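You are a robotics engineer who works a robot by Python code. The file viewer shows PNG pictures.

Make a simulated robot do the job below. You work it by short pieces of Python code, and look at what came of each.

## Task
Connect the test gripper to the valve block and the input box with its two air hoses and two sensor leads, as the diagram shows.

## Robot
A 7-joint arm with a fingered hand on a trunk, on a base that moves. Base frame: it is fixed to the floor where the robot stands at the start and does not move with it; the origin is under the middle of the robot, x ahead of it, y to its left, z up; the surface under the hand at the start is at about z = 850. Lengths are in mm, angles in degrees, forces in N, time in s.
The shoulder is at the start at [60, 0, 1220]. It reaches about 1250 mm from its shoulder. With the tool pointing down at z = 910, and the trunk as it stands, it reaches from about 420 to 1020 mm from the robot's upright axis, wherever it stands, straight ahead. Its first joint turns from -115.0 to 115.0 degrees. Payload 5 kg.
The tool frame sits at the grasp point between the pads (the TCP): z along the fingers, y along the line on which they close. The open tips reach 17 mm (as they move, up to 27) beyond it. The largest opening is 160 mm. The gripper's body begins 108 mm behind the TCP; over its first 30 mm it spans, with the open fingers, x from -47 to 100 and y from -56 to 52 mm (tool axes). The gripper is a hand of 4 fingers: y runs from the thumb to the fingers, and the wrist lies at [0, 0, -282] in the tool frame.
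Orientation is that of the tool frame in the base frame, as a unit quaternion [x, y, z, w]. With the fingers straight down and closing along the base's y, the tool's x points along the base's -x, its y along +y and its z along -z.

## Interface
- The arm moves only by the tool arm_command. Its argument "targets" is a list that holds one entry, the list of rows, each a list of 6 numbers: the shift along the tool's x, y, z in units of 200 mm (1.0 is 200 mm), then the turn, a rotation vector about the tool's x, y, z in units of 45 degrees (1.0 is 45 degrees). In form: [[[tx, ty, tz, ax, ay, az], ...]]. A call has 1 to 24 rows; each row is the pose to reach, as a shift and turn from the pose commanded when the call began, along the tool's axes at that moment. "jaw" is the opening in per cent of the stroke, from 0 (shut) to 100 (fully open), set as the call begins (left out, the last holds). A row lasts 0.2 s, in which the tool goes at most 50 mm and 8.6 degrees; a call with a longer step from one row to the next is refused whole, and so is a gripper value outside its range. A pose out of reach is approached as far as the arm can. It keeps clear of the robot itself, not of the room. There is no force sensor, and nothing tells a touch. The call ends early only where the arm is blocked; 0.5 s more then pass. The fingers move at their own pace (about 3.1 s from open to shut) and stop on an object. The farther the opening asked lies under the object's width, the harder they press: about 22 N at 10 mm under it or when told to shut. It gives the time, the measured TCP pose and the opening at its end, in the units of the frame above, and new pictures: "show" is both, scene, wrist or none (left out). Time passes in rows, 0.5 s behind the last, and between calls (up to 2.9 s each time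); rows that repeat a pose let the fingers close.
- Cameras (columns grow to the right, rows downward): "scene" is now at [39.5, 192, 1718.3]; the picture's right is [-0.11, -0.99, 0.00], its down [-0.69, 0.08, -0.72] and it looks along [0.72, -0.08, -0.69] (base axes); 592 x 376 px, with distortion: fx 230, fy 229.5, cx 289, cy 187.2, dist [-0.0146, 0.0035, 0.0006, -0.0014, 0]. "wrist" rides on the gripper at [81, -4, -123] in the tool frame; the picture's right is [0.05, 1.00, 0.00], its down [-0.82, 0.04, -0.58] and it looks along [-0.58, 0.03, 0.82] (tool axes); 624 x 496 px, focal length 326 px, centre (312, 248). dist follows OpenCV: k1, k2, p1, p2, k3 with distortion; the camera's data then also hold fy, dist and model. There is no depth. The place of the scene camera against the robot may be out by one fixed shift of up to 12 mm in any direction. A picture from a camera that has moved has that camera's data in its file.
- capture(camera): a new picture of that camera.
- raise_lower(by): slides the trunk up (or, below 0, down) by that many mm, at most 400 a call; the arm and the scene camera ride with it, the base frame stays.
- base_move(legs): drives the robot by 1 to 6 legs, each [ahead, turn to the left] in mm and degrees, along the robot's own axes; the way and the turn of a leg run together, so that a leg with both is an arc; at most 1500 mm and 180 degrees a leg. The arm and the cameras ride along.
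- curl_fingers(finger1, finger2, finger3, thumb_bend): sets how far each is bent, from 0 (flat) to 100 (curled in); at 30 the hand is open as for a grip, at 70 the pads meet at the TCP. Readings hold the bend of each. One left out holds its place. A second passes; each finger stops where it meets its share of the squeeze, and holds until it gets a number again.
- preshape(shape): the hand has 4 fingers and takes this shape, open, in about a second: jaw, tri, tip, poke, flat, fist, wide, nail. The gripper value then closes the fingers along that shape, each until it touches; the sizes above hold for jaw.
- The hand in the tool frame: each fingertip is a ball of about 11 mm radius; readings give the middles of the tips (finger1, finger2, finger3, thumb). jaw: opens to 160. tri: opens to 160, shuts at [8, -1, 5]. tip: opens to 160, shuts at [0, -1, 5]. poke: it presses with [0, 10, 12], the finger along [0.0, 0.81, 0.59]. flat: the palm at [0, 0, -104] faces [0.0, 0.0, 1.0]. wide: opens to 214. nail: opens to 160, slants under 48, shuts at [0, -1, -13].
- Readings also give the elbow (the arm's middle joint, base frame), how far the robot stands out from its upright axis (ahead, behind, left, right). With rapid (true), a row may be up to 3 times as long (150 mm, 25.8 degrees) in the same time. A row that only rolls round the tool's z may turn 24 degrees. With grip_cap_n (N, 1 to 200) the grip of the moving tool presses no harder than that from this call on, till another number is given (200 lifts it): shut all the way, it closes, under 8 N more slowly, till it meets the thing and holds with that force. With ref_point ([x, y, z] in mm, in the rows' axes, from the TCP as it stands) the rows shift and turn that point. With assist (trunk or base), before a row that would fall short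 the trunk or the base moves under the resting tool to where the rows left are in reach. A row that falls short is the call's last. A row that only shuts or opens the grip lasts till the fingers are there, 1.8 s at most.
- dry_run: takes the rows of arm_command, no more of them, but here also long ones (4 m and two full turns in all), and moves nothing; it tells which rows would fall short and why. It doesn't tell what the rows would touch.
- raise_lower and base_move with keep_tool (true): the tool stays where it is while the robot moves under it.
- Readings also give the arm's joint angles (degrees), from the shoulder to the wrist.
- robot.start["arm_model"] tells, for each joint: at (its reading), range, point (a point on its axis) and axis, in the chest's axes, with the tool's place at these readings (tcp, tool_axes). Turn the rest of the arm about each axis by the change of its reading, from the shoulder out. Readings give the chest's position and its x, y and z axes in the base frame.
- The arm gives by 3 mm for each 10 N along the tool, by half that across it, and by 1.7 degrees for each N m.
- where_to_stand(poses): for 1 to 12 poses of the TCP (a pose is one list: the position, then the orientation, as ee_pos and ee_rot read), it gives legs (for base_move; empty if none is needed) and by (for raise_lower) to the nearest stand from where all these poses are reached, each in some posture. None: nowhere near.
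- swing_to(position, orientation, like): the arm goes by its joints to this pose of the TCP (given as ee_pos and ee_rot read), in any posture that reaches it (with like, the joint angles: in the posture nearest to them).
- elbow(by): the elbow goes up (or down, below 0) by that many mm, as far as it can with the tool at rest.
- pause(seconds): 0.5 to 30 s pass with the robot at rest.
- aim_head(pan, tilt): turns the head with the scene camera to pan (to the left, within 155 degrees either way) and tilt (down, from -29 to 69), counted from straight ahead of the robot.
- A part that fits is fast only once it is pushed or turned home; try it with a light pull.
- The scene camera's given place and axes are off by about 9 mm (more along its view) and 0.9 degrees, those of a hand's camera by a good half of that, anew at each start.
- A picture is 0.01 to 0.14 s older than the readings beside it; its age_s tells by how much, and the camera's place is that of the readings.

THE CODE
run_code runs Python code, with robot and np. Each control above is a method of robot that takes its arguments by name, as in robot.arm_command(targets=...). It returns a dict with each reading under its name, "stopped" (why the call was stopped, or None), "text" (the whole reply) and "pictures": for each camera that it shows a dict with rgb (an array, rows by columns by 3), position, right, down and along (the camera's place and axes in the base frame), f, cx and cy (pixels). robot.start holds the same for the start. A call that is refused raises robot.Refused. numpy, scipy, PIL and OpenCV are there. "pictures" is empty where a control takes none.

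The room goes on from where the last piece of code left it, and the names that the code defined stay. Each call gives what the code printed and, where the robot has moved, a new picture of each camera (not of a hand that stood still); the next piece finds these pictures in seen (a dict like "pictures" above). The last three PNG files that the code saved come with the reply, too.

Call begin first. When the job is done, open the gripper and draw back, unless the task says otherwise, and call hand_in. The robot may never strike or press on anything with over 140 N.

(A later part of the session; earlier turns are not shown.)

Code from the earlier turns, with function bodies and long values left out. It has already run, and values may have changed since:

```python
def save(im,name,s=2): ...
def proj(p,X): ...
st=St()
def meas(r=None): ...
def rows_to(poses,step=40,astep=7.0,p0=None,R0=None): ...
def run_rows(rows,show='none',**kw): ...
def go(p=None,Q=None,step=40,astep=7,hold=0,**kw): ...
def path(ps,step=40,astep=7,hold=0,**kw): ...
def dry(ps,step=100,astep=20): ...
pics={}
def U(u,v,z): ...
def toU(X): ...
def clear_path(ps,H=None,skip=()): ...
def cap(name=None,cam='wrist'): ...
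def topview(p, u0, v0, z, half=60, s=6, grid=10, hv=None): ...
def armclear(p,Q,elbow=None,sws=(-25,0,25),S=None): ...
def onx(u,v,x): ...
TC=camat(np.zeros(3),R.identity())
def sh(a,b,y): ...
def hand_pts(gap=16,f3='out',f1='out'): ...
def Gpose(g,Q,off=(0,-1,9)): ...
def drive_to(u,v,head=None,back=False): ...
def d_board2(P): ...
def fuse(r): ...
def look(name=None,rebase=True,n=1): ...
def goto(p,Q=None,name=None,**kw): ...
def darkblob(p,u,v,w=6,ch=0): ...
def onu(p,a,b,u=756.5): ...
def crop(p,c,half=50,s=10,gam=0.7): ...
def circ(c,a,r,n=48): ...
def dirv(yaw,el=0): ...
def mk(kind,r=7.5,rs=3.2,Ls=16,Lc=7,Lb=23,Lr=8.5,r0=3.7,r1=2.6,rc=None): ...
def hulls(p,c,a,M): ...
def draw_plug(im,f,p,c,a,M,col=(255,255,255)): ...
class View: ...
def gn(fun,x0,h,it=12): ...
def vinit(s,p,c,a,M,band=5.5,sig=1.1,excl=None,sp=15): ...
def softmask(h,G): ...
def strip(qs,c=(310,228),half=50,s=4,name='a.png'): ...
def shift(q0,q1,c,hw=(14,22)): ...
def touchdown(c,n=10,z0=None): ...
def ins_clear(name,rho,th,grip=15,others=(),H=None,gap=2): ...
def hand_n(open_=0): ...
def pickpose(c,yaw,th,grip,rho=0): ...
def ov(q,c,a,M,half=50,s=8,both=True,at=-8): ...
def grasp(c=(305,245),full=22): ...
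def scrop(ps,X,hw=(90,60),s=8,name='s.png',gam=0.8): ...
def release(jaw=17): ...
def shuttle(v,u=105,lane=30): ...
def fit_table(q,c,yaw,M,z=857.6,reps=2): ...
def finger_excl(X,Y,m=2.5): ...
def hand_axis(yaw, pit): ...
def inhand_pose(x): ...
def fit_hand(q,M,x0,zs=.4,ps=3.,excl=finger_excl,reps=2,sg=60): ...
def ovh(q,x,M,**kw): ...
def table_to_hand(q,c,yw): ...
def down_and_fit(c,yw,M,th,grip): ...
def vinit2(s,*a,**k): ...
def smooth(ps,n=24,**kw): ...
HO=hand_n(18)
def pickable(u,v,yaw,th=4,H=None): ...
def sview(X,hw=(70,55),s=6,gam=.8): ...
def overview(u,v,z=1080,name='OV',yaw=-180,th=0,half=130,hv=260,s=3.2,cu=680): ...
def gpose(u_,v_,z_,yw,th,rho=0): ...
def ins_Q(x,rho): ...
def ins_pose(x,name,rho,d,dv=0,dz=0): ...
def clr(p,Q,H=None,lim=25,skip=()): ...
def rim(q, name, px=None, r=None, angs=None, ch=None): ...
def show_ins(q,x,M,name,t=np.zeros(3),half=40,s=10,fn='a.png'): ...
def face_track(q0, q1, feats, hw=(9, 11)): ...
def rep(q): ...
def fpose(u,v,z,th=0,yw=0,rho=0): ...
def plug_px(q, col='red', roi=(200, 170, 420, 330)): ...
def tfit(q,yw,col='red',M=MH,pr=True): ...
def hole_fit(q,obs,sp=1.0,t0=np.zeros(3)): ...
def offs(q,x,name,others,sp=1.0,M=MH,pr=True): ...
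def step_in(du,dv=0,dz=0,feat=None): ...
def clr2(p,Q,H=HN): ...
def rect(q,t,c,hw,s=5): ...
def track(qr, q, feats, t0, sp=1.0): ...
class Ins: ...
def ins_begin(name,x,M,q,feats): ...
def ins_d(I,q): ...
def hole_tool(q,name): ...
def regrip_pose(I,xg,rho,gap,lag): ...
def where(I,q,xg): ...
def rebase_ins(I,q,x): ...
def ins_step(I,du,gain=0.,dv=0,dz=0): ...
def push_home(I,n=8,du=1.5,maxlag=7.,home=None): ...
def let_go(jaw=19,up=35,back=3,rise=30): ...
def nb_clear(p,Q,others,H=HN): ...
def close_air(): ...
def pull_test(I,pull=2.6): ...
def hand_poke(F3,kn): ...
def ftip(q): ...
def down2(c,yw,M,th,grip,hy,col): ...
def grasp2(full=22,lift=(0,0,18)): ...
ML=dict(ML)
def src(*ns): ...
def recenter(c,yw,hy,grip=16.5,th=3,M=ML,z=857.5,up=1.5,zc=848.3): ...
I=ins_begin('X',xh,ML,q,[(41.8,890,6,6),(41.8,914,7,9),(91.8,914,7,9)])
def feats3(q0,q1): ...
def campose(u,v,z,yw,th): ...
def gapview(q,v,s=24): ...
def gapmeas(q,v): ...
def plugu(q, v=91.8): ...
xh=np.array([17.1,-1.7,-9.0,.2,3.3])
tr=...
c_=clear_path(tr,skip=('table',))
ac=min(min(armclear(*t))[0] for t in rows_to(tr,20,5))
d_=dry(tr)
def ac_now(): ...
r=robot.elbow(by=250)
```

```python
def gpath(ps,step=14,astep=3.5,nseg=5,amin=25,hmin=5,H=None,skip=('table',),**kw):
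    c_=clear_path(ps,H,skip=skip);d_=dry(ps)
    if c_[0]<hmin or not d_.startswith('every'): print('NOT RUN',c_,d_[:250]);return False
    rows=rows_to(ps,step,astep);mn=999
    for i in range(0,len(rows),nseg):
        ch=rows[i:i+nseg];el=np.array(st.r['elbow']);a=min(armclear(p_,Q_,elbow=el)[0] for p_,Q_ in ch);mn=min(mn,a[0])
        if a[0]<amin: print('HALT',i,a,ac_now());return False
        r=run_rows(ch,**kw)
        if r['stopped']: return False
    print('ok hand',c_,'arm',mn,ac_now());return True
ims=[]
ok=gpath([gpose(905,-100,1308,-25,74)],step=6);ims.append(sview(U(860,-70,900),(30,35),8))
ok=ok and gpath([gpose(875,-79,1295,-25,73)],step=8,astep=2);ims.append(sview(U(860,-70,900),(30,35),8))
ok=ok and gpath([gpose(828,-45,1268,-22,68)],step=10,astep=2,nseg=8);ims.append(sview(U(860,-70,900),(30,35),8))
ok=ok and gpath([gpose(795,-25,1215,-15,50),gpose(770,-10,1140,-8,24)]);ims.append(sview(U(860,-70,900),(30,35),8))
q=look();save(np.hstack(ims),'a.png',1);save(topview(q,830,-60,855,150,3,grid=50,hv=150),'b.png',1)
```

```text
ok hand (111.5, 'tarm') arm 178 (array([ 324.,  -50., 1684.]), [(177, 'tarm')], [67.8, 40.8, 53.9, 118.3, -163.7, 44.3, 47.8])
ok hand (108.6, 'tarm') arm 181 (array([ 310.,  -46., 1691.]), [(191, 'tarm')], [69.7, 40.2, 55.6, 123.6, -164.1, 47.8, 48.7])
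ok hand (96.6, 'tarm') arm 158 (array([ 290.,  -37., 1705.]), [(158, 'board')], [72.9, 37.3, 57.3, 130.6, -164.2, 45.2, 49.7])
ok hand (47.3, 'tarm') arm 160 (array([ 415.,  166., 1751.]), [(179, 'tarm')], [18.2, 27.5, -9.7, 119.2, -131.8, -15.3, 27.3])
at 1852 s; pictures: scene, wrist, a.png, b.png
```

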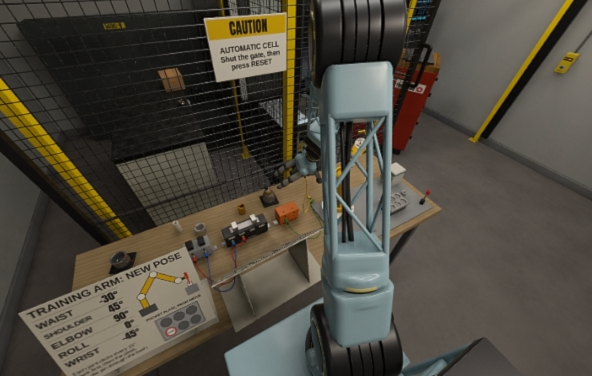

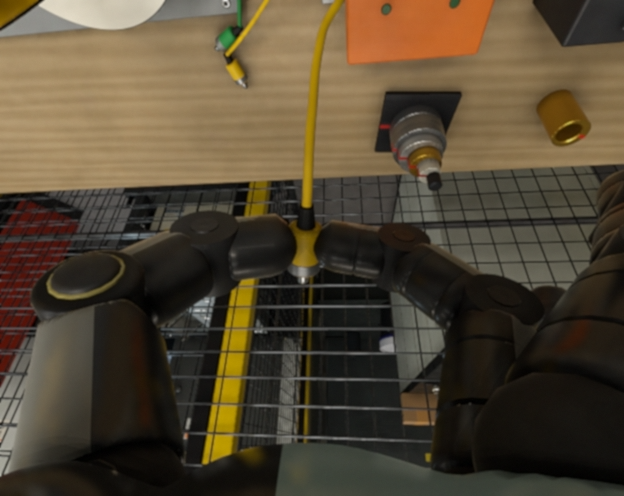

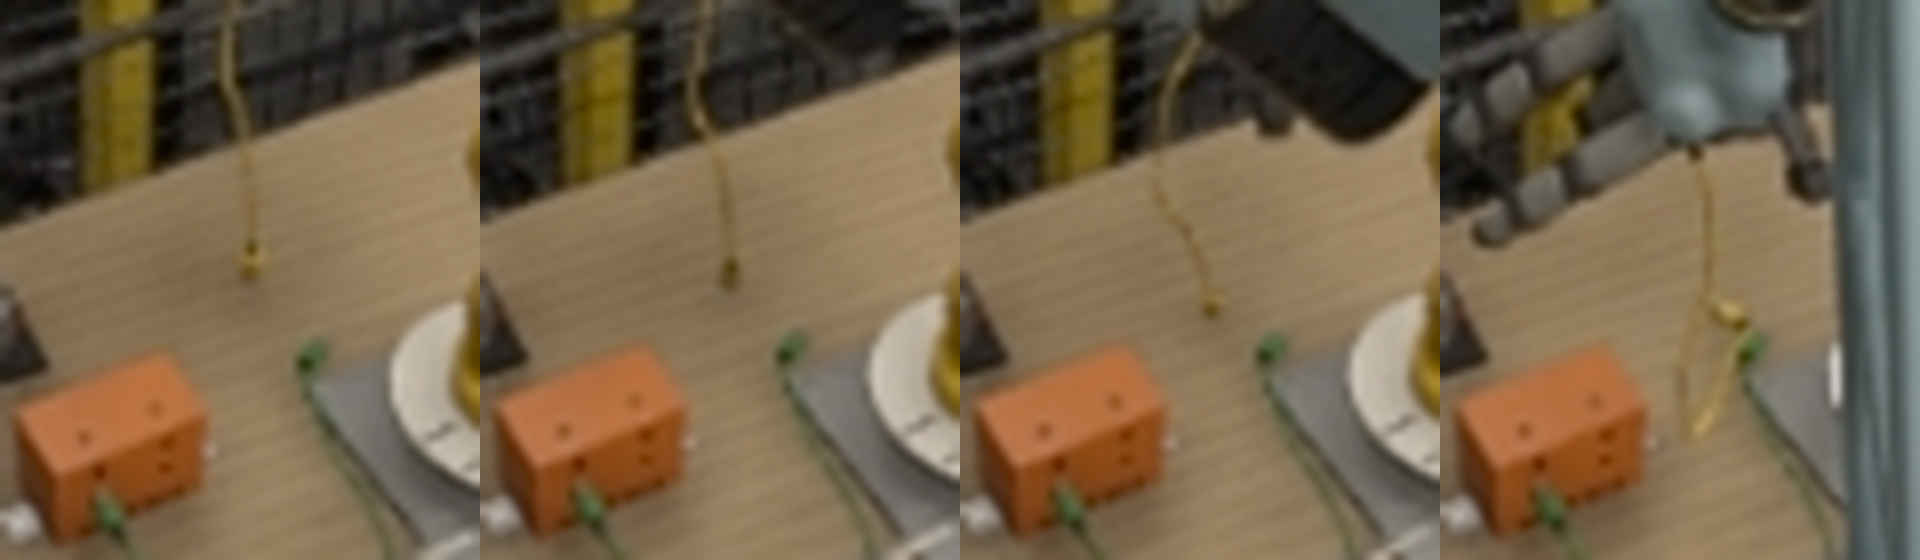

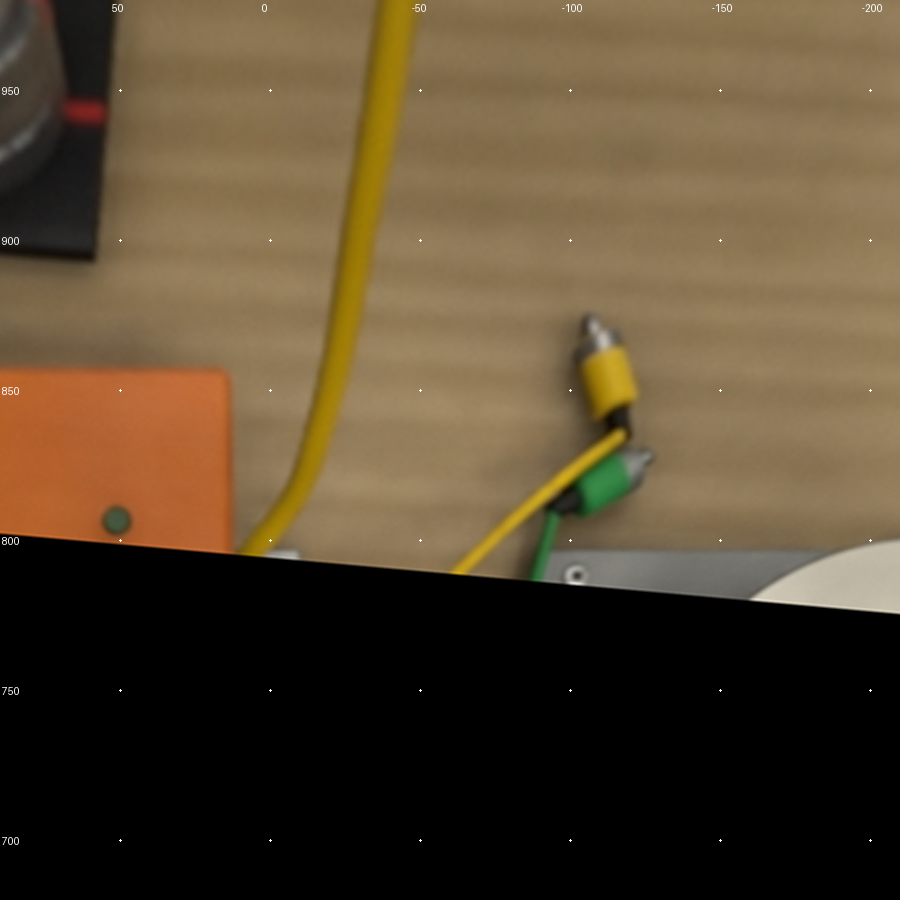

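```python
for rho in (8,12,14,16,18,20):
    p,Q=ins_pose(xh,'Y',rho,0);print(rho,clr2(p,Q),nb_clear(p,Q,['X']),clr(p,Q),armclear(p,Q))
ok=gpath([gpose(745,10,1050,-3,12)]);q1=look()
ok=ok and gpath([gpose(720,35,965,0,5)]);q=look()
print(shift(pics['yHeld'],q,(305,229),(7,7)));save(np.hstack([topview(q_,790,-50,855,150,3,grid=50,hv=150) for q_ in(q1,q)]),'b.png',1)
```

```text
8 {'pinch': np.float64(4.5), 'rest': np.float64(6.0), 'at': [-30.0, 93.0, -48.0], 'table': np.float64(30.2), 'board': np.float64(61.0)} -1.1 {'box': 4.5, 'grip': 10.5} [(56, 'tarm'), (56, 'tarm'), (54, 'tarm')]
12 {'pinch': np.float64(4.5), 'rest': np.float64(9.0), 'at': [-30.0, 97.0, -44.0], 'table': np.float64(28.4), 'board': np.float64(64.8)} 1.6 {'box': 4.5, 'grip': 12.6} [(38, 'tarm'), (38, 'tarm'), (37, 'tarm')]
14 {'pinch': np.float64(4.5), 'rest': np.float64(10.8), 'at': [-30.0, 97.0, -44.0], 'table': np.float64(26.9), 'board': np.float64(66.9)} 2.9 {'box': 4.5, 'grip': 13.9} [(29, 'tarm'), (29, 'tarm'), (28, 'tarm')]
16 {'pinch': np.float64(4.5), 'rest': np.float64(12.4), 'at': [-30.0, 101.0, -40.0], 'table': np.float64(25.5), 'board': np.float64(68.7)} 4.3 {'box': 4.5, 'grip': 15.7, 'tarm': 19.7} [(20, 'tarm'), (20, 'tarm'), (19, 'tarm')]
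18 {'pinch': np.float64(4.5), 'rest': np.float64(14.3), 'at': [-30.0, 101.0, -40.0], 'table': np.float64(24.0), 'board': np.float64(70.6)} 5.7 {'box': 4.5, 'grip': 18.2, 'tarm': 10.8, 'table': 24.0} [(11, 'tarm'), (11, 'tarm'), (10, 'tarm')]
20 {'pinch': np.float64(4.5), 'rest': np.float64(16.2), 'at': [-30.0, 105.0, -36.0], 'table': np.float64(22.6), 'board': np.float64(72.6)} 7.1 {'box': 4.5, 'grip': 21.2, 'tarm': 2.2, 'table': 22.6} [(2, 'tarm'), (2, 'tarm'), (1, 'tarm')]
ok hand (43.0, 'tarm') arm 138 (array([ 482.,  180., 1698.]), [(139, 'tarm')], [10.7, 36.7, -17.1, 116.4, -138.0, -22.1, 31.1])
ok hand (30.4, 'box') arm 106 (array([ 535.,  183., 1643.]), [(104, 'tarm')], [9.2, 45.2, -16.0, 115.6, -139.5, -20.1, 31.3])
[-0.17 -4.23]
at 1858 s; pictures: scene, wrist, b.png
```

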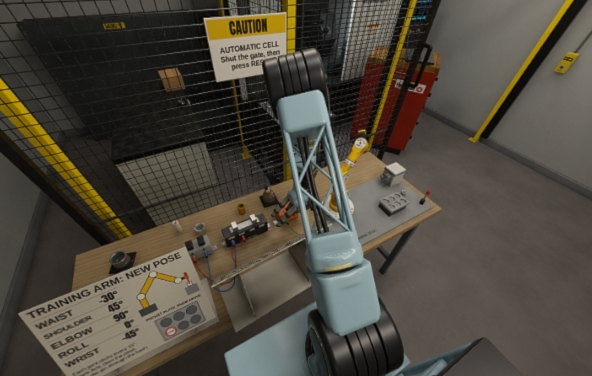

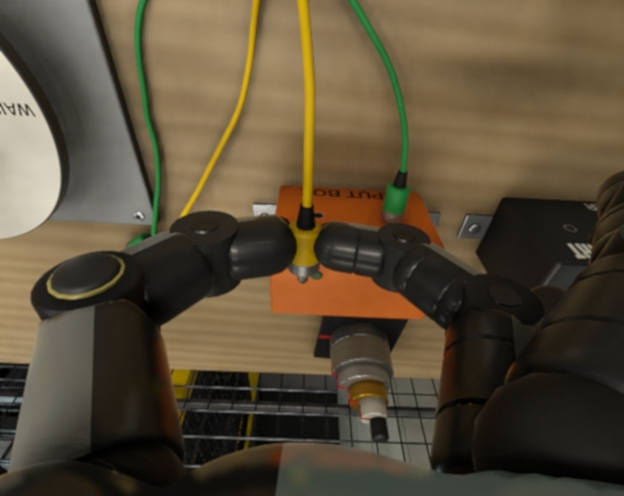

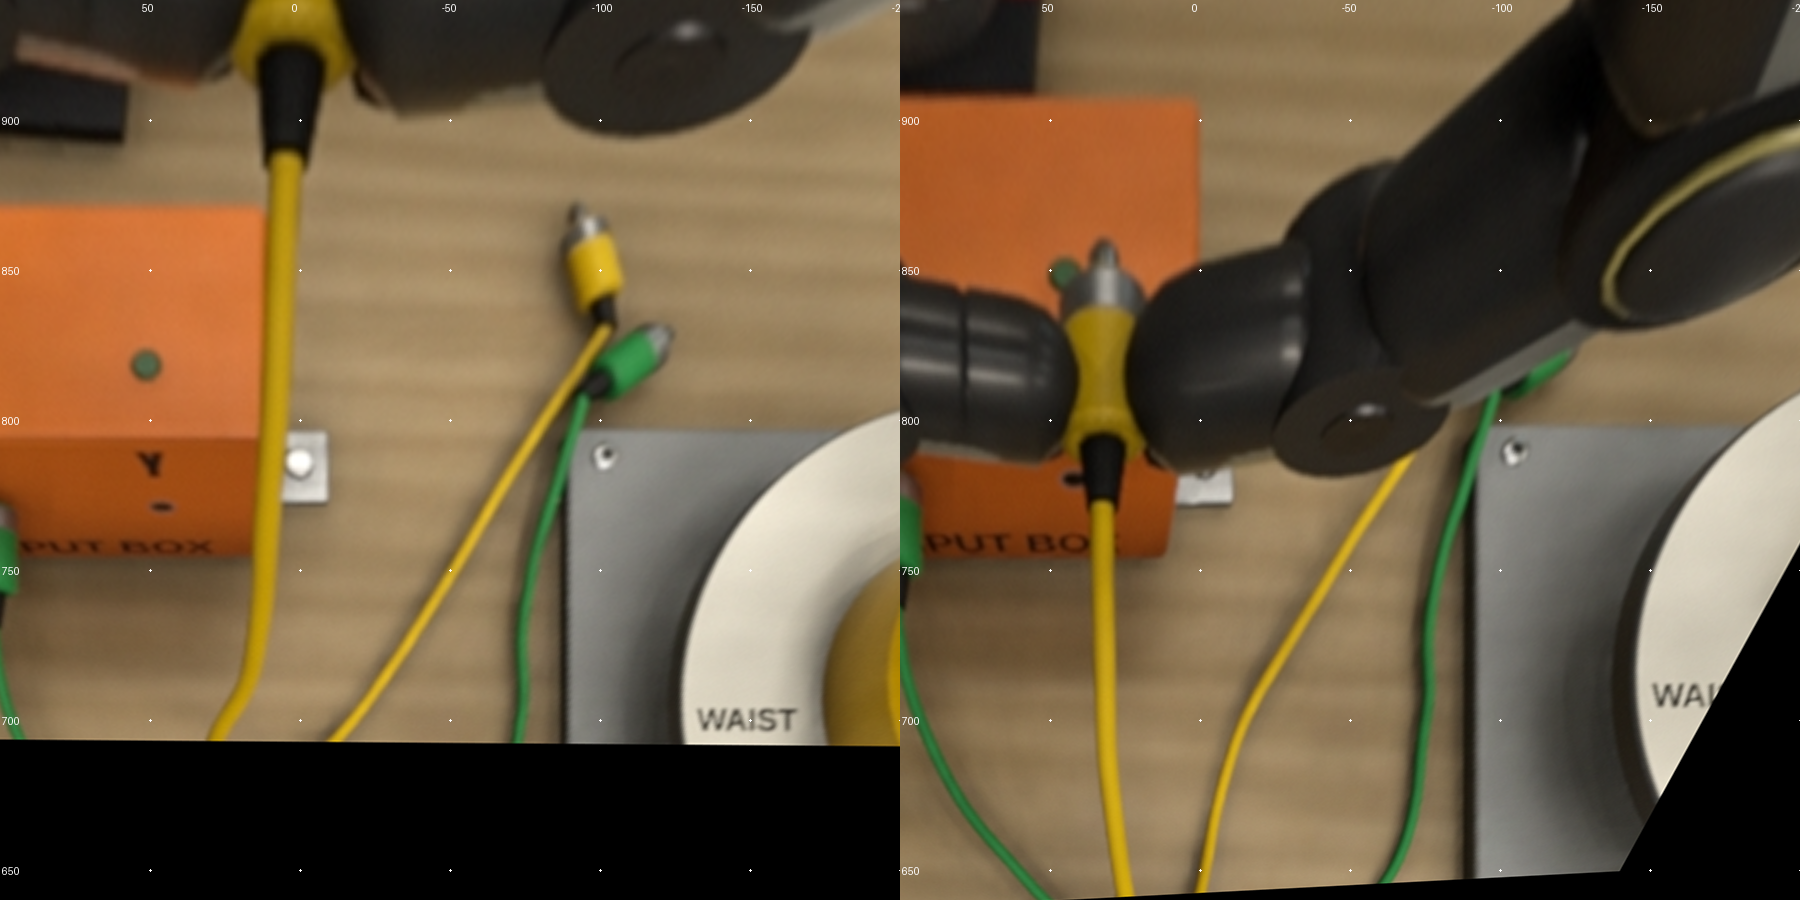

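```python
p,Q=ins_pose(xh,'Y',15,30)
ok=gpath([(p+[0,0,25],Q),(p,Q)],step=10,astep=2.5,amin=12,hmin=4);q=look(rebase=False)
print(nb_clear(p,Q,['X']))
def feats4(q0,q1,x):
    T=dict(TC);c,a=inhand_pose(x);up=np.array([.58,0,-.82]);up=up-a*(up@a);up/=np.linalg.norm(up);out=[]
    for s_,r_,h_ in [(-34,2.5,(4,3)),(-24,3.9,(6,4)),(-7,7.3,(6,3))]:
        out.append(shift(q0,q1,tuple(np.round(proj(T,c+a*s_+up*r_)[0]).astype(int)),h_).round(2).tolist())
    return out
print(feats4(pics['yHeld'],q,xh))
for z0 in(-9,-8,-7):
    print(fit_hand(q,ML,[16.5,-1.7,z0,0,-2],zs=.05,ps=15,reps=3))
save(np.hstack([crop(pics['yHeld'],(305,245),50,8,gam=.6)[0],crop(q,(305,245),50,8,gam=.6)[0]]),'a.png',1)
```

```text
ok hand (17.9, 'tarm') arm 18 (array([ 551.,   78., 1580.]), [(17, 'tarm')], [23.9, 54.1, -5.0, 109.4, -135.9, -27.9, 22.0])
18.9
[[-0.1, -3.74], [-0.67, -4.48], [3.63, -4.23]]
[14.68 -2.15 -8.99 -0.23  5.6 ]
[15.5  -2.13 -8.   -0.19  4.59]
[16.31 -2.13 -7.   -0.21  3.54]
at 1862 s; pictures: scene, wrist, a.png
```

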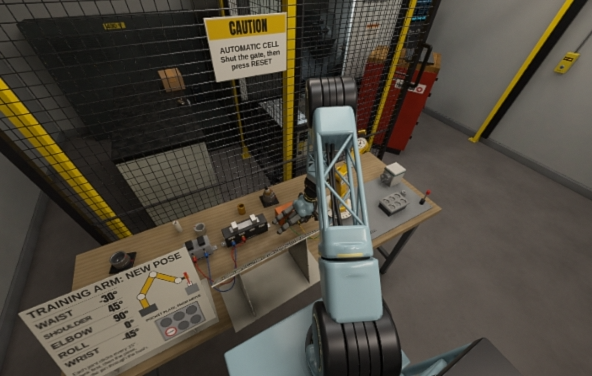

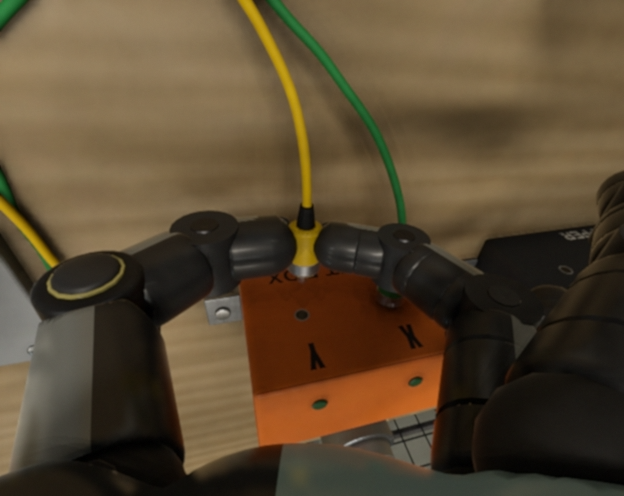

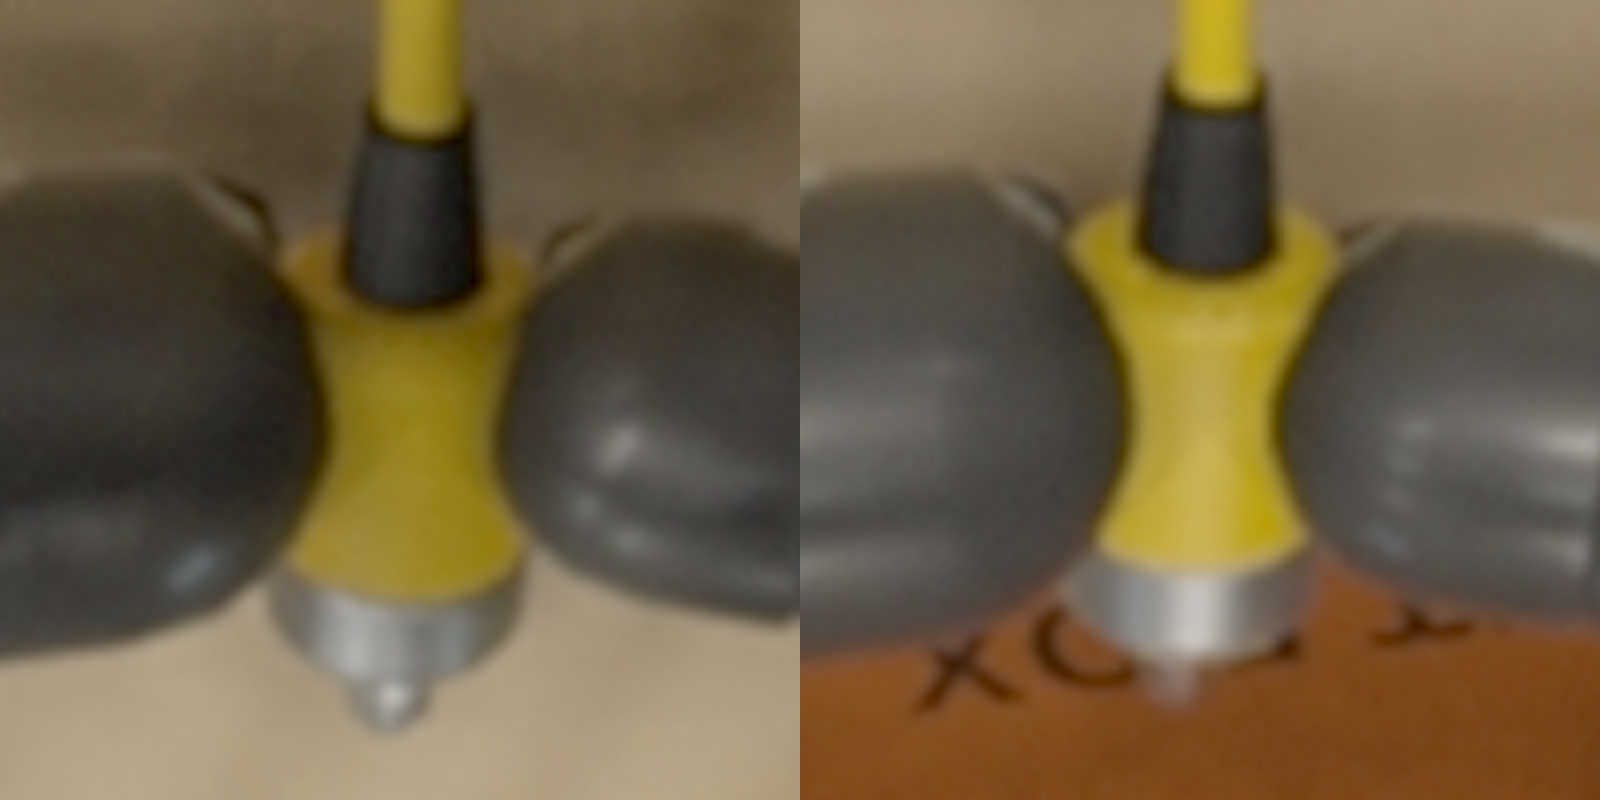

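```python
xh=np.array([16.55,-2.13,-6.75,-.2,3.2]);IX=I;pics['yHeld2']=q
p,Q=ins_pose(xh,'Y',15,21);ph,Qh=ins_pose(xh,'Y',15,1.5);print(clr2(ph,Qh),nb_clear(ph,Qh,['X']),clr(ph,Qh))
go(p,Q,step=5);q=look(rebase=False)
t,sc=track(IX.qr,q,[(41.8,890,6,6),(41.8,914,7,9),(91.8,914,7,9)],IX.qr['t'],sp=3);print(t,sc)
tt,f=hole_fit(q,{'Y':rim(q,'Y')[0]},1.0,t);q['t']=tt;print(tt,f)
I=ins_begin('Y',xh,ML,q,[(41.8,914,7,9),(91.8,914,7,9)]);I.boot=(305,223);print(I.d,toU(q['ee'][1].apply(inhand_pose(xh)[1])))
show_ins(q,xh,ML,'Y',q['t'],half=45,s=8)
```

```text
{'pinch': np.float64(5.4), 'rest': np.float64(13.6), 'at': [-30.0, 101.0, -40.0], 'table': np.float64(28.5), 'board': np.float64(68.4)} 5.6 {'box': 5.4, 'grip': 14.9, 'tarm': 24.1}
[-0.83  0.25  2.61] [0.96, 0.99, 0.97]
[-0.86  0.29  2.59] [-0.    0.01 -0.03  0.04 -0.03]
[11.15 -0.79  1.95] [ 1. -0.  0.]
at 1866 s; pictures: scene, wrist, a.png
```

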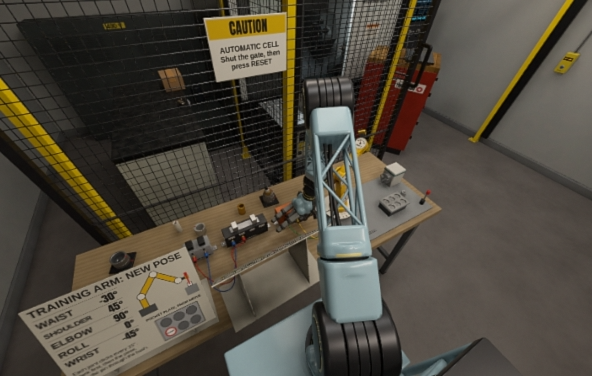

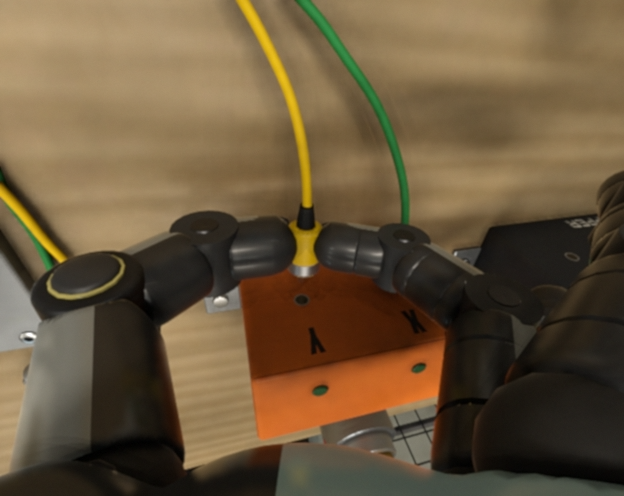

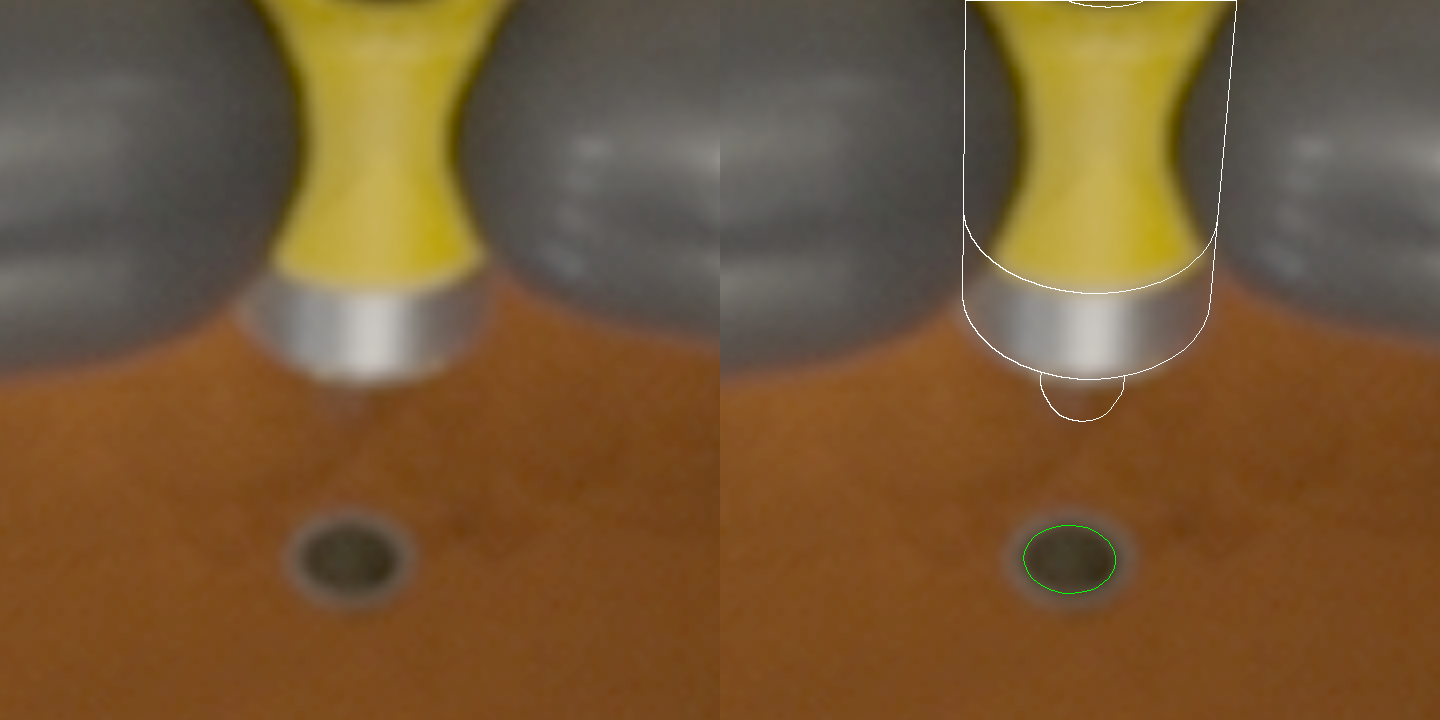

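```python
I.feats=[(41.8,914,7,9),(91.8,914,7,9),(17,924,6,6),(41.8,890,5,5)]
qs=[ins_step(I,3.5,.9)];I.feats=I.feats[:3];qs.append(ins_step(I,2.5,.6));qs.append(ins_step(I,min(3,I.d[0]-3),.6));qs.append(ins_step(I,.5,.4))
show_ins(qs[-1],xh,ML,'Y',qs[-1]['t'],half=35,s=10)
```

```text
cmd [ 3.5  -0.71  1.75] hole-tip [ 7.76 -0.38  0.34] lag [-0.11  1.44  0.49] boot [-0.06  0.07] [0.99, 0.8, 0.96, 0.95] rot [-0.2 -0.1  0.1]
cmd [ 6.   -0.93  1.96] hole-tip [ 5.31 -0.27 -0.26] lag [-0.15  1.56  0.85] boot [-0.04  0.07] [0.99, 0.95] rot [-0.1 -0.1  0.1]
cmd [ 8.31 -1.1   1.8 ] hole-tip [ 1.82 -0.37  0.21] lag [1.03 1.86 0.56] boot [-0.05  0.04] [0.99, 0.94] rot [-0.2 -0.1  0.2]
cmd [ 8.81 -1.25  1.89] hole-tip [ 1.84 -0.39  0.19] lag [0.51 2.02 0.5 ] boot [-0.09  0.06] [0.99, 0.93] rot [-0.2 -0.1  0.2]
at 1870 s; pictures: scene, wrist, a.png
```

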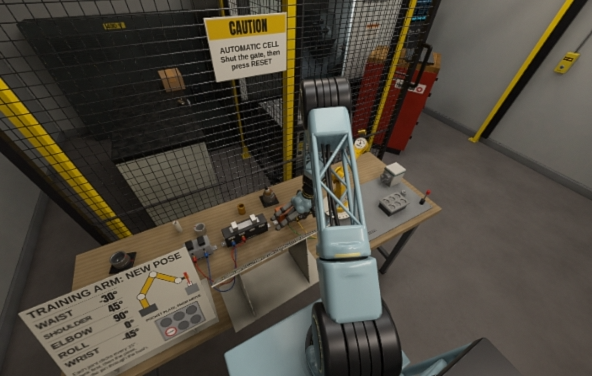

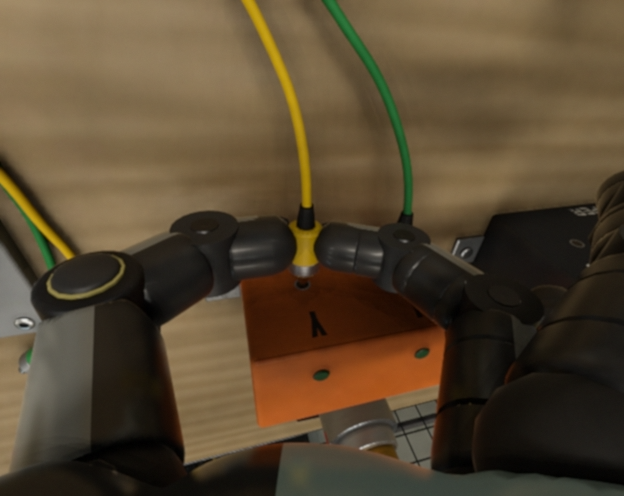

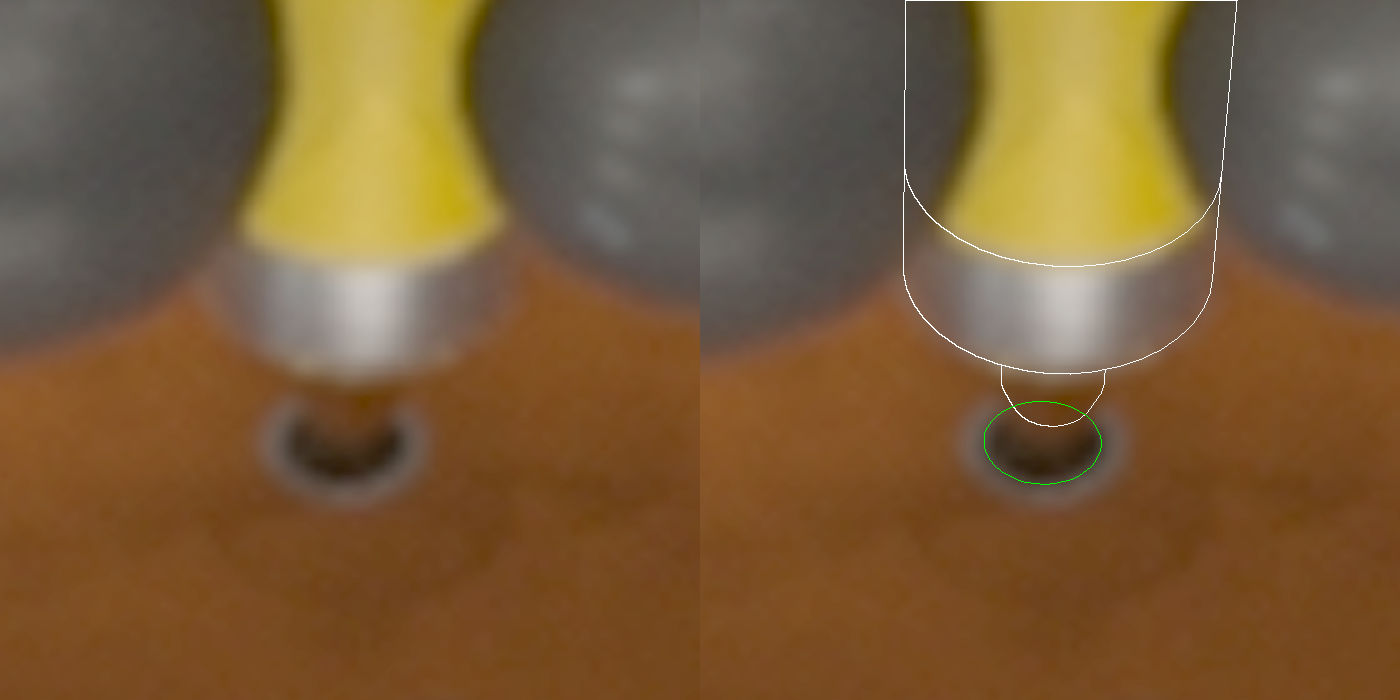

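```python
I.lag0=0.4;I.feats=[(41.8,914,7,9),(17,924,6,6)]
qs=[ins_step(I,.8,0,dv=-.5,dz=.2)]
for i in range(5):
    qs.append(ins_step(I,1.1,.3 if i<1 else 0))
    if abs(I.slip[1])>1.5 or I.lag0-I.lag[0]>3: break
strip(qs,c=(305,255),half=40,s=4)
```

```text
cmd [ 9.61 -1.75  2.09] hole-tip [0.85 0.16 0.4 ] lag [0.7  1.95 0.07] boot [-0.06  0.04] [0.99, 0.94] rot [-0.2 -0.1  0.1]
cmd [10.71 -1.7   2.21] hole-tip [ 0.77  0.18 -0.34] lag [-0.32  1.88  0.71] boot [-0.07  0.05] [0.99, 0.94] rot [-0.2 -0.1  0.1]
cmd [11.81 -1.7   2.21] hole-tip [-0.52 -0.15 -0.2 ] lag [-0.13  2.22  0.56] boot [-0.03 -2.22] [0.99, 0.93] rot [-0.2 -0.1  0.1]
at 1872 s; pictures: scene, wrist, a.png
```

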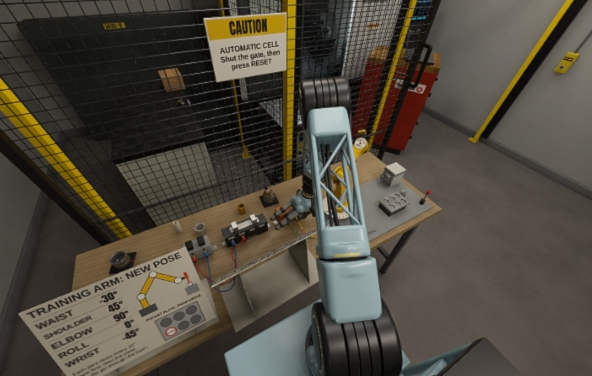

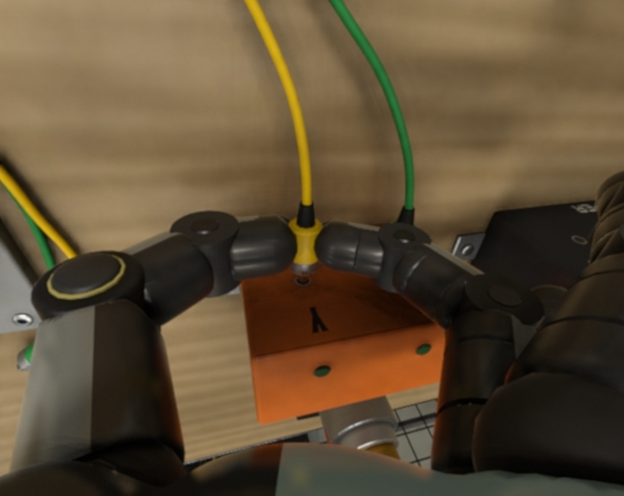

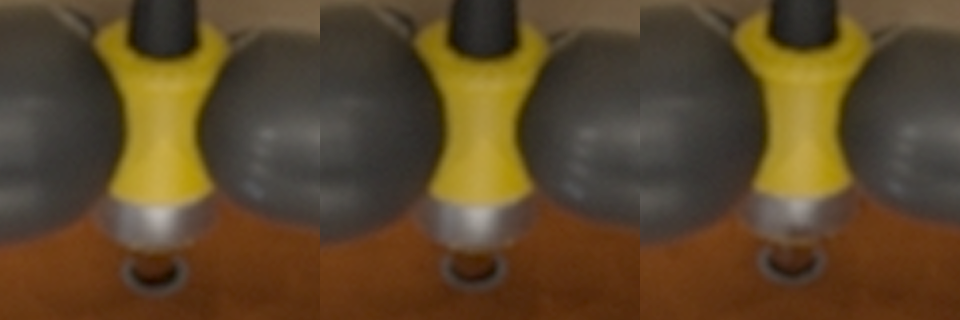

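```python
print(feats4(qs[1],qs[2],xh));q_pre=qs[1]
I.qb=qs[-1];qs=[qs[-1]]
for i in range(5):
    qs.append(ins_step(I,1.3));print(feats4(q_pre,qs[-1],xh))
    if abs(I.slip[1])>1.5 or I.lag0-I.lag[0]>4: break
strip(qs,c=(305,255),half=40,s=4)
```

```text
[[-0.02, -2.24], [0.09, -2.32], [-0.1, -2.32]]
cmd [13.11 -1.7   2.21] hole-tip [-1.79 -0.02 -0.13] lag [-0.18  2.05  0.53] boot [ 0.08 -0.01] [0.99, 0.94] rot [-0.2  0.   0. ]
[[0.11, -2.33], [0.18, -2.37], [0.74, -3.43]]
cmd [14.41 -1.7   2.21] hole-tip [-2.75  0.09  0.24] lag [-0.5   1.97  0.13] boot [ 0.19 -0.15] [0.99, 0.93] rot [-0.1 -0.1  0.1]
[[0.68, -2.39], [0.07, -2.56], [1.48, -4.55]]
cmd [15.71 -1.7   2.21] hole-tip [-3.25  0.05  0.04] lag [-1.31  2.03  0.33] boot [ 0.15 -0.34] [0.99, 0.93] rot [-0.1 -0.1  0.2]
[[0.11, -2.73], [0.09, -2.73], [1.25, -4.65]]
cmd [17.01 -1.7   2.21] hole-tip [-4.08  0.02  0.2 ] lag [-1.77  2.05  0.15] boot [ 0.13 -0.35] [0.99, 0.92] rot [-0.1 -0.1  0.1]
[[0.11, -2.82], [0.02, -2.74], [1.52, -4.98]]
cmd [18.31 -1.7   2.21] hole-tip [-4.48 -0.    0.22] lag [-2.67  2.07  0.13] boot [ 0.17 -0.41] [0.99, 0.92] rot [-0.1 -0.1  0.1]
[[0.03, -2.91], [0.1, -2.8], [1.35, -4.93]]
at 1877 s; pictures: scene, wrist, a.png
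```

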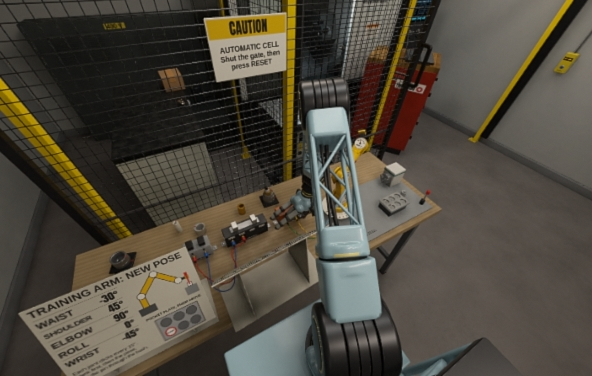

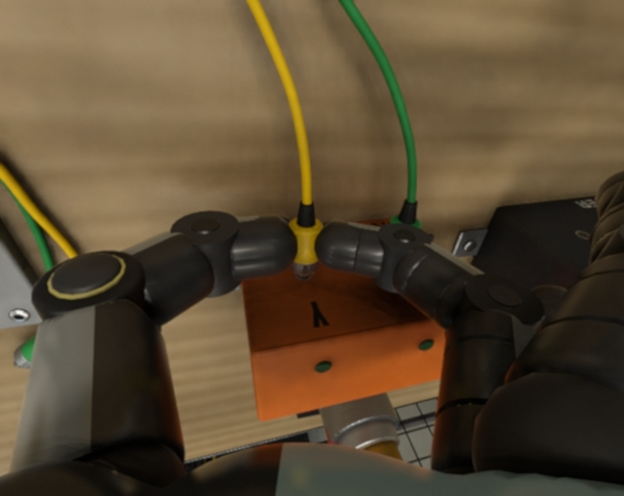

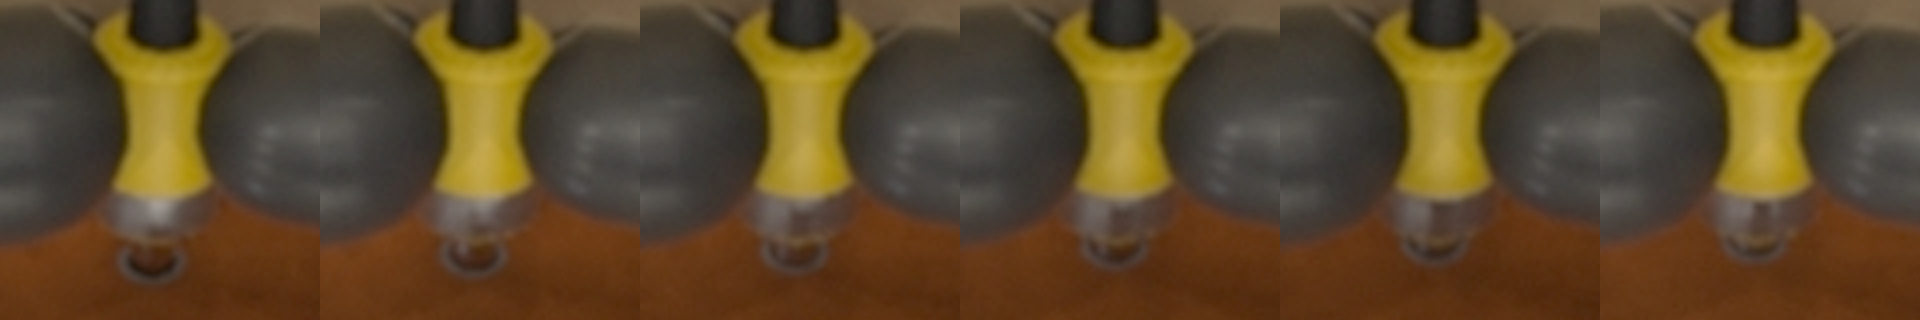

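```python
qs=[qs[-1]];prev=I.d[0];still=0
for i in range(9):
    qs.append(ins_step(I,1.4));print('   collar',plugu(qs[-1],41.8))
    still=still+1 if prev-I.d[0]<.45 else 0;prev=I.d[0]
    if abs(I.slip[1])>3 or I.lag0-I.lag[0]>7.2 or (still>=2 and I.d[0]<-7.5): break
strip(qs[::2][-5:]+qs[-1:],c=(305,255),half=40,s=4)
```

```text
cmd [19.71 -1.7   2.21] hole-tip [-5.4  -0.12  0.34] lag [-3.14  2.23  0.03] boot [ 0.16 -0.53] [0.99, 0.92] rot [-0.2 -0.1  0.2]
   collar 743.81
cmd [21.11 -1.7   2.21] hole-tip [-6.23 -0.06  0.47] lag [-3.73  2.16 -0.06] boot [ 0.15 -0.76] [0.99, 0.92] rot [-0.2 -0.   0.2]
   collar 744.62
cmd [22.51 -1.7   2.21] hole-tip [-9.35 -0.18  0.46] lag [-1.99  2.3  -0.1 ] boot [ 0.14 -0.74] [0.99, 0.91] rot [-0.2 -0.2  0.2]
   collar 747.65
cmd [23.91 -1.7   2.21] hole-tip [-9.99 -0.14  0.36] lag [-2.76  2.24  0.03] boot [ 0.12 -0.74] [0.99, 0.91] rot [-0.1 -0.1  0.2]
   collar 748.4
cmd [25.31 -1.7   2.21] hole-tip [-10.36  -0.14   0.37] lag [-3.79  2.25  0.03] boot [ 0.13 -0.82] [0.99, 0.91] rot [-0.1 -0.   0.2]
   collar 748.56
cmd [26.71 -1.7   2.21] hole-tip [-10.88  -0.18   0.39] lag [-4.68  2.11 -0.1 ] boot [ 0.22 -1.55] [0.98, 0.9] rot [-0.  -0.2 -0.2]
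   collar 748.56
cmd [28.11 -1.7   2.21] hole-tip [-11.75  -0.06   0.41] lag [-5.2   2.01 -0.11] boot [ 0.43 -2.93] [0.99, 0.9] rot [-0.1 -0.2 -0.2]
   collar 748.75
cmd [29.51 -1.7   2.21] hole-tip [-13.36   0.03   0.4 ] lag [-5.01  1.98 -0.03] boot [ 0.68 -6.17] [0.99, 0.89] rot [-0.1 -0.  -0. ]
   collar 748.73
at 1885 s; pictures: scene, wrist, a.png
```

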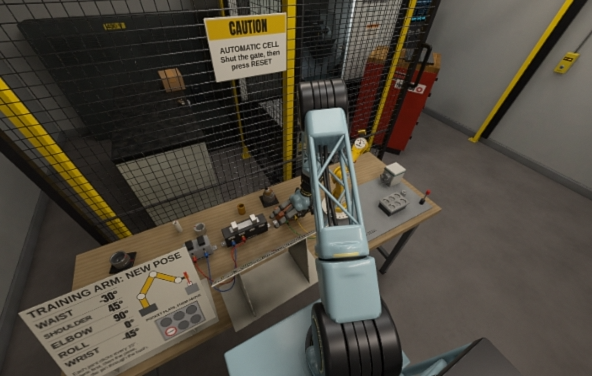

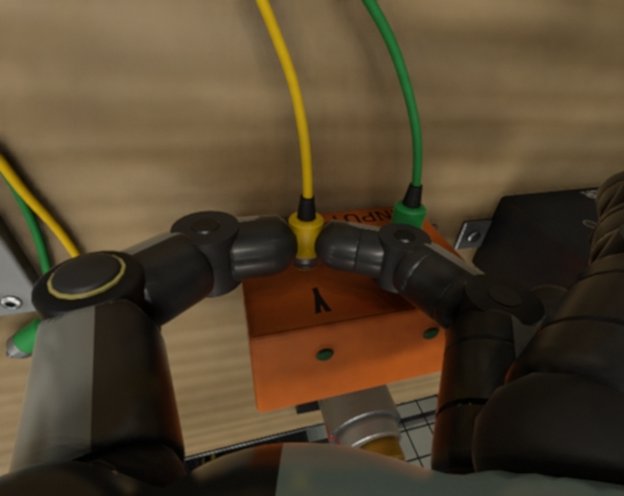

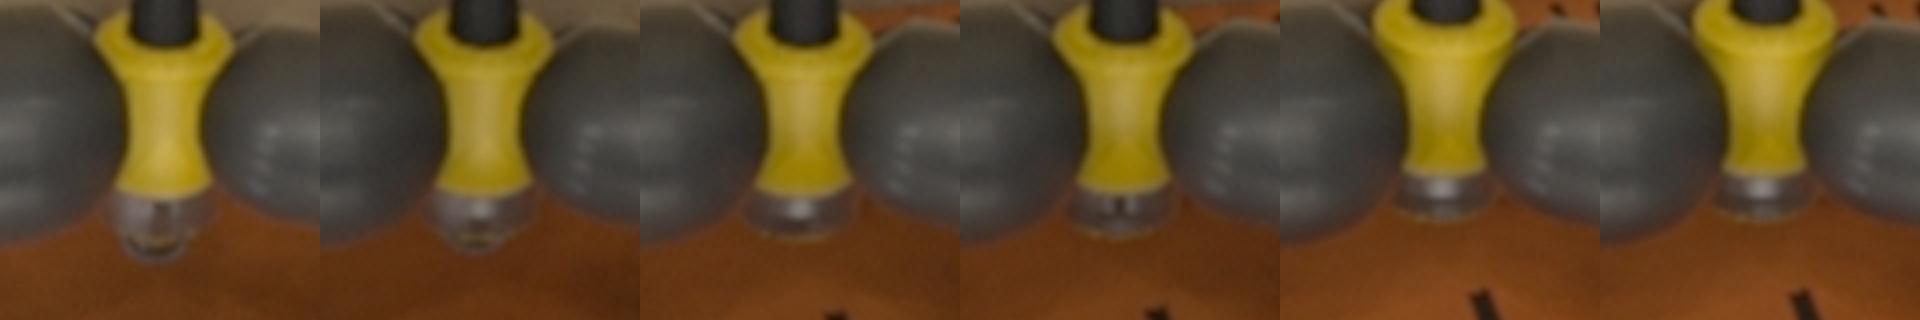

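```python
d=pull_test(I,pull=2.3);print(plugu(I.q,41.8))
ins_step(I,3);ins_step(I,I.lag[0]-I.lag0)
r=release(13);q1=look(rebase=False);where(I,q1,xh);print(plugu(q1,41.8))
p1=st.p+U(-4,0,0);p2=p1+U(-1,0,0)+st.R.apply([0,0,-22])
print(nb_clear(st.p,st.R,['X'],HO))
ok=gpath([(p1,st.R),(p2,st.R)],step=6,H=HO,hmin=0,amin=10)
ok=ok and gpath([gpose(735,50,950,0,0,6),gpose(750,66,985,0,0),campose(752,66,1105,0,-10)],step=16,H=HO,hmin=2,amin=10)
q=look('Y_done');print(gapmeas(q,91.8),gapmeas(q,41.8))
save((255*(np.hstack([gapview(q,91.8),gapview(q,41.8)])/255.)**.6).astype(np.uint8),'a.png',1)
```

```text
cmd [27.01 -1.7   2.21] hole-tip [-13.33  -0.02   0.37] lag [-2.54  2.02 -0.01] boot [ 0.64 -6.05] [0.99, 0.89] rot [-0.1 -0.1 -0. ]
cmd [24.51 -1.7   2.21] hole-tip [-13.28  -0.02   0.23] lag [-0.08  1.99  0.09] boot [ 0.7  -5.92] [0.99, 0.88] rot [-0.1 -0.1 -0.1]
cmd [22.01 -1.7   2.21] hole-tip [-12.93  -0.11   0.24] lag [2.08 2.01 0.03] boot [ 0.76 -5.64] [0.99, 0.89] rot [-0.  -0.2 -0.3]
cmd [21.38 -1.7   2.21] hole-tip [-12.86  -0.08   0.18] lag [2.63 1.98 0.08] boot [ 0.76 -5.56] [0.99, 0.91] rot [-0.  -0.2 -0.3]
cmd [23.62 -1.7   2.21] hole-tip [-12.97  -0.09   0.29] lag [ 0.51  2.   -0.02] boot [ 0.79 -5.7 ] [0.99, 0.89] rot [-0.1 -0.2 -0.3]
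748.21
cmd [26.62 -1.7   2.21] hole-tip [-13.05  -0.05   0.32] lag [-2.43  2.01  0.03] boot [ 0.8  -5.97] [0.98, 0.89] rot [-0.1 -0.  -0.1]
cmd [23.79 -1.7   2.21] hole-tip [-12.85  -0.1    0.13] lag [0.21 2.05 0.21] boot [ 0.66 -5.81] [0.99, 0.9] rot [-0.1 -0.1 -0.1]
hole [-12.02  -2.91  -6.53] axis [-1.   -0.01  0.06] socket axis at the pinch y,z [-2.82 -7.26] dist 12.043064321653954
748.31
6.6
ok hand (5.1, 'box') arm 22 (array([ 552.,  101., 1589.]), [(23, 'tarm')], [21.1, 52.8, -7.9, 106.3, -137.2, -32.3, 25.0])
ok hand (7.7, 'box') arm 46 (array([ 601.,  305., 1556.]), [(155, 'board')], [-9.7, 58.3, -35.9, 92.9, -144.1, -51.3, 48.9])
(np.float64(757.73), np.float64(747.56), np.float64(10.17), array([ 752.9,   71. , 1108.2])) (np.float64(757.75), np.float64(748.59), np.float64(9.17), array([ 752.9,   71. , 1108.2]))
at 1899 s; pictures: scene, wrist, a.png
```

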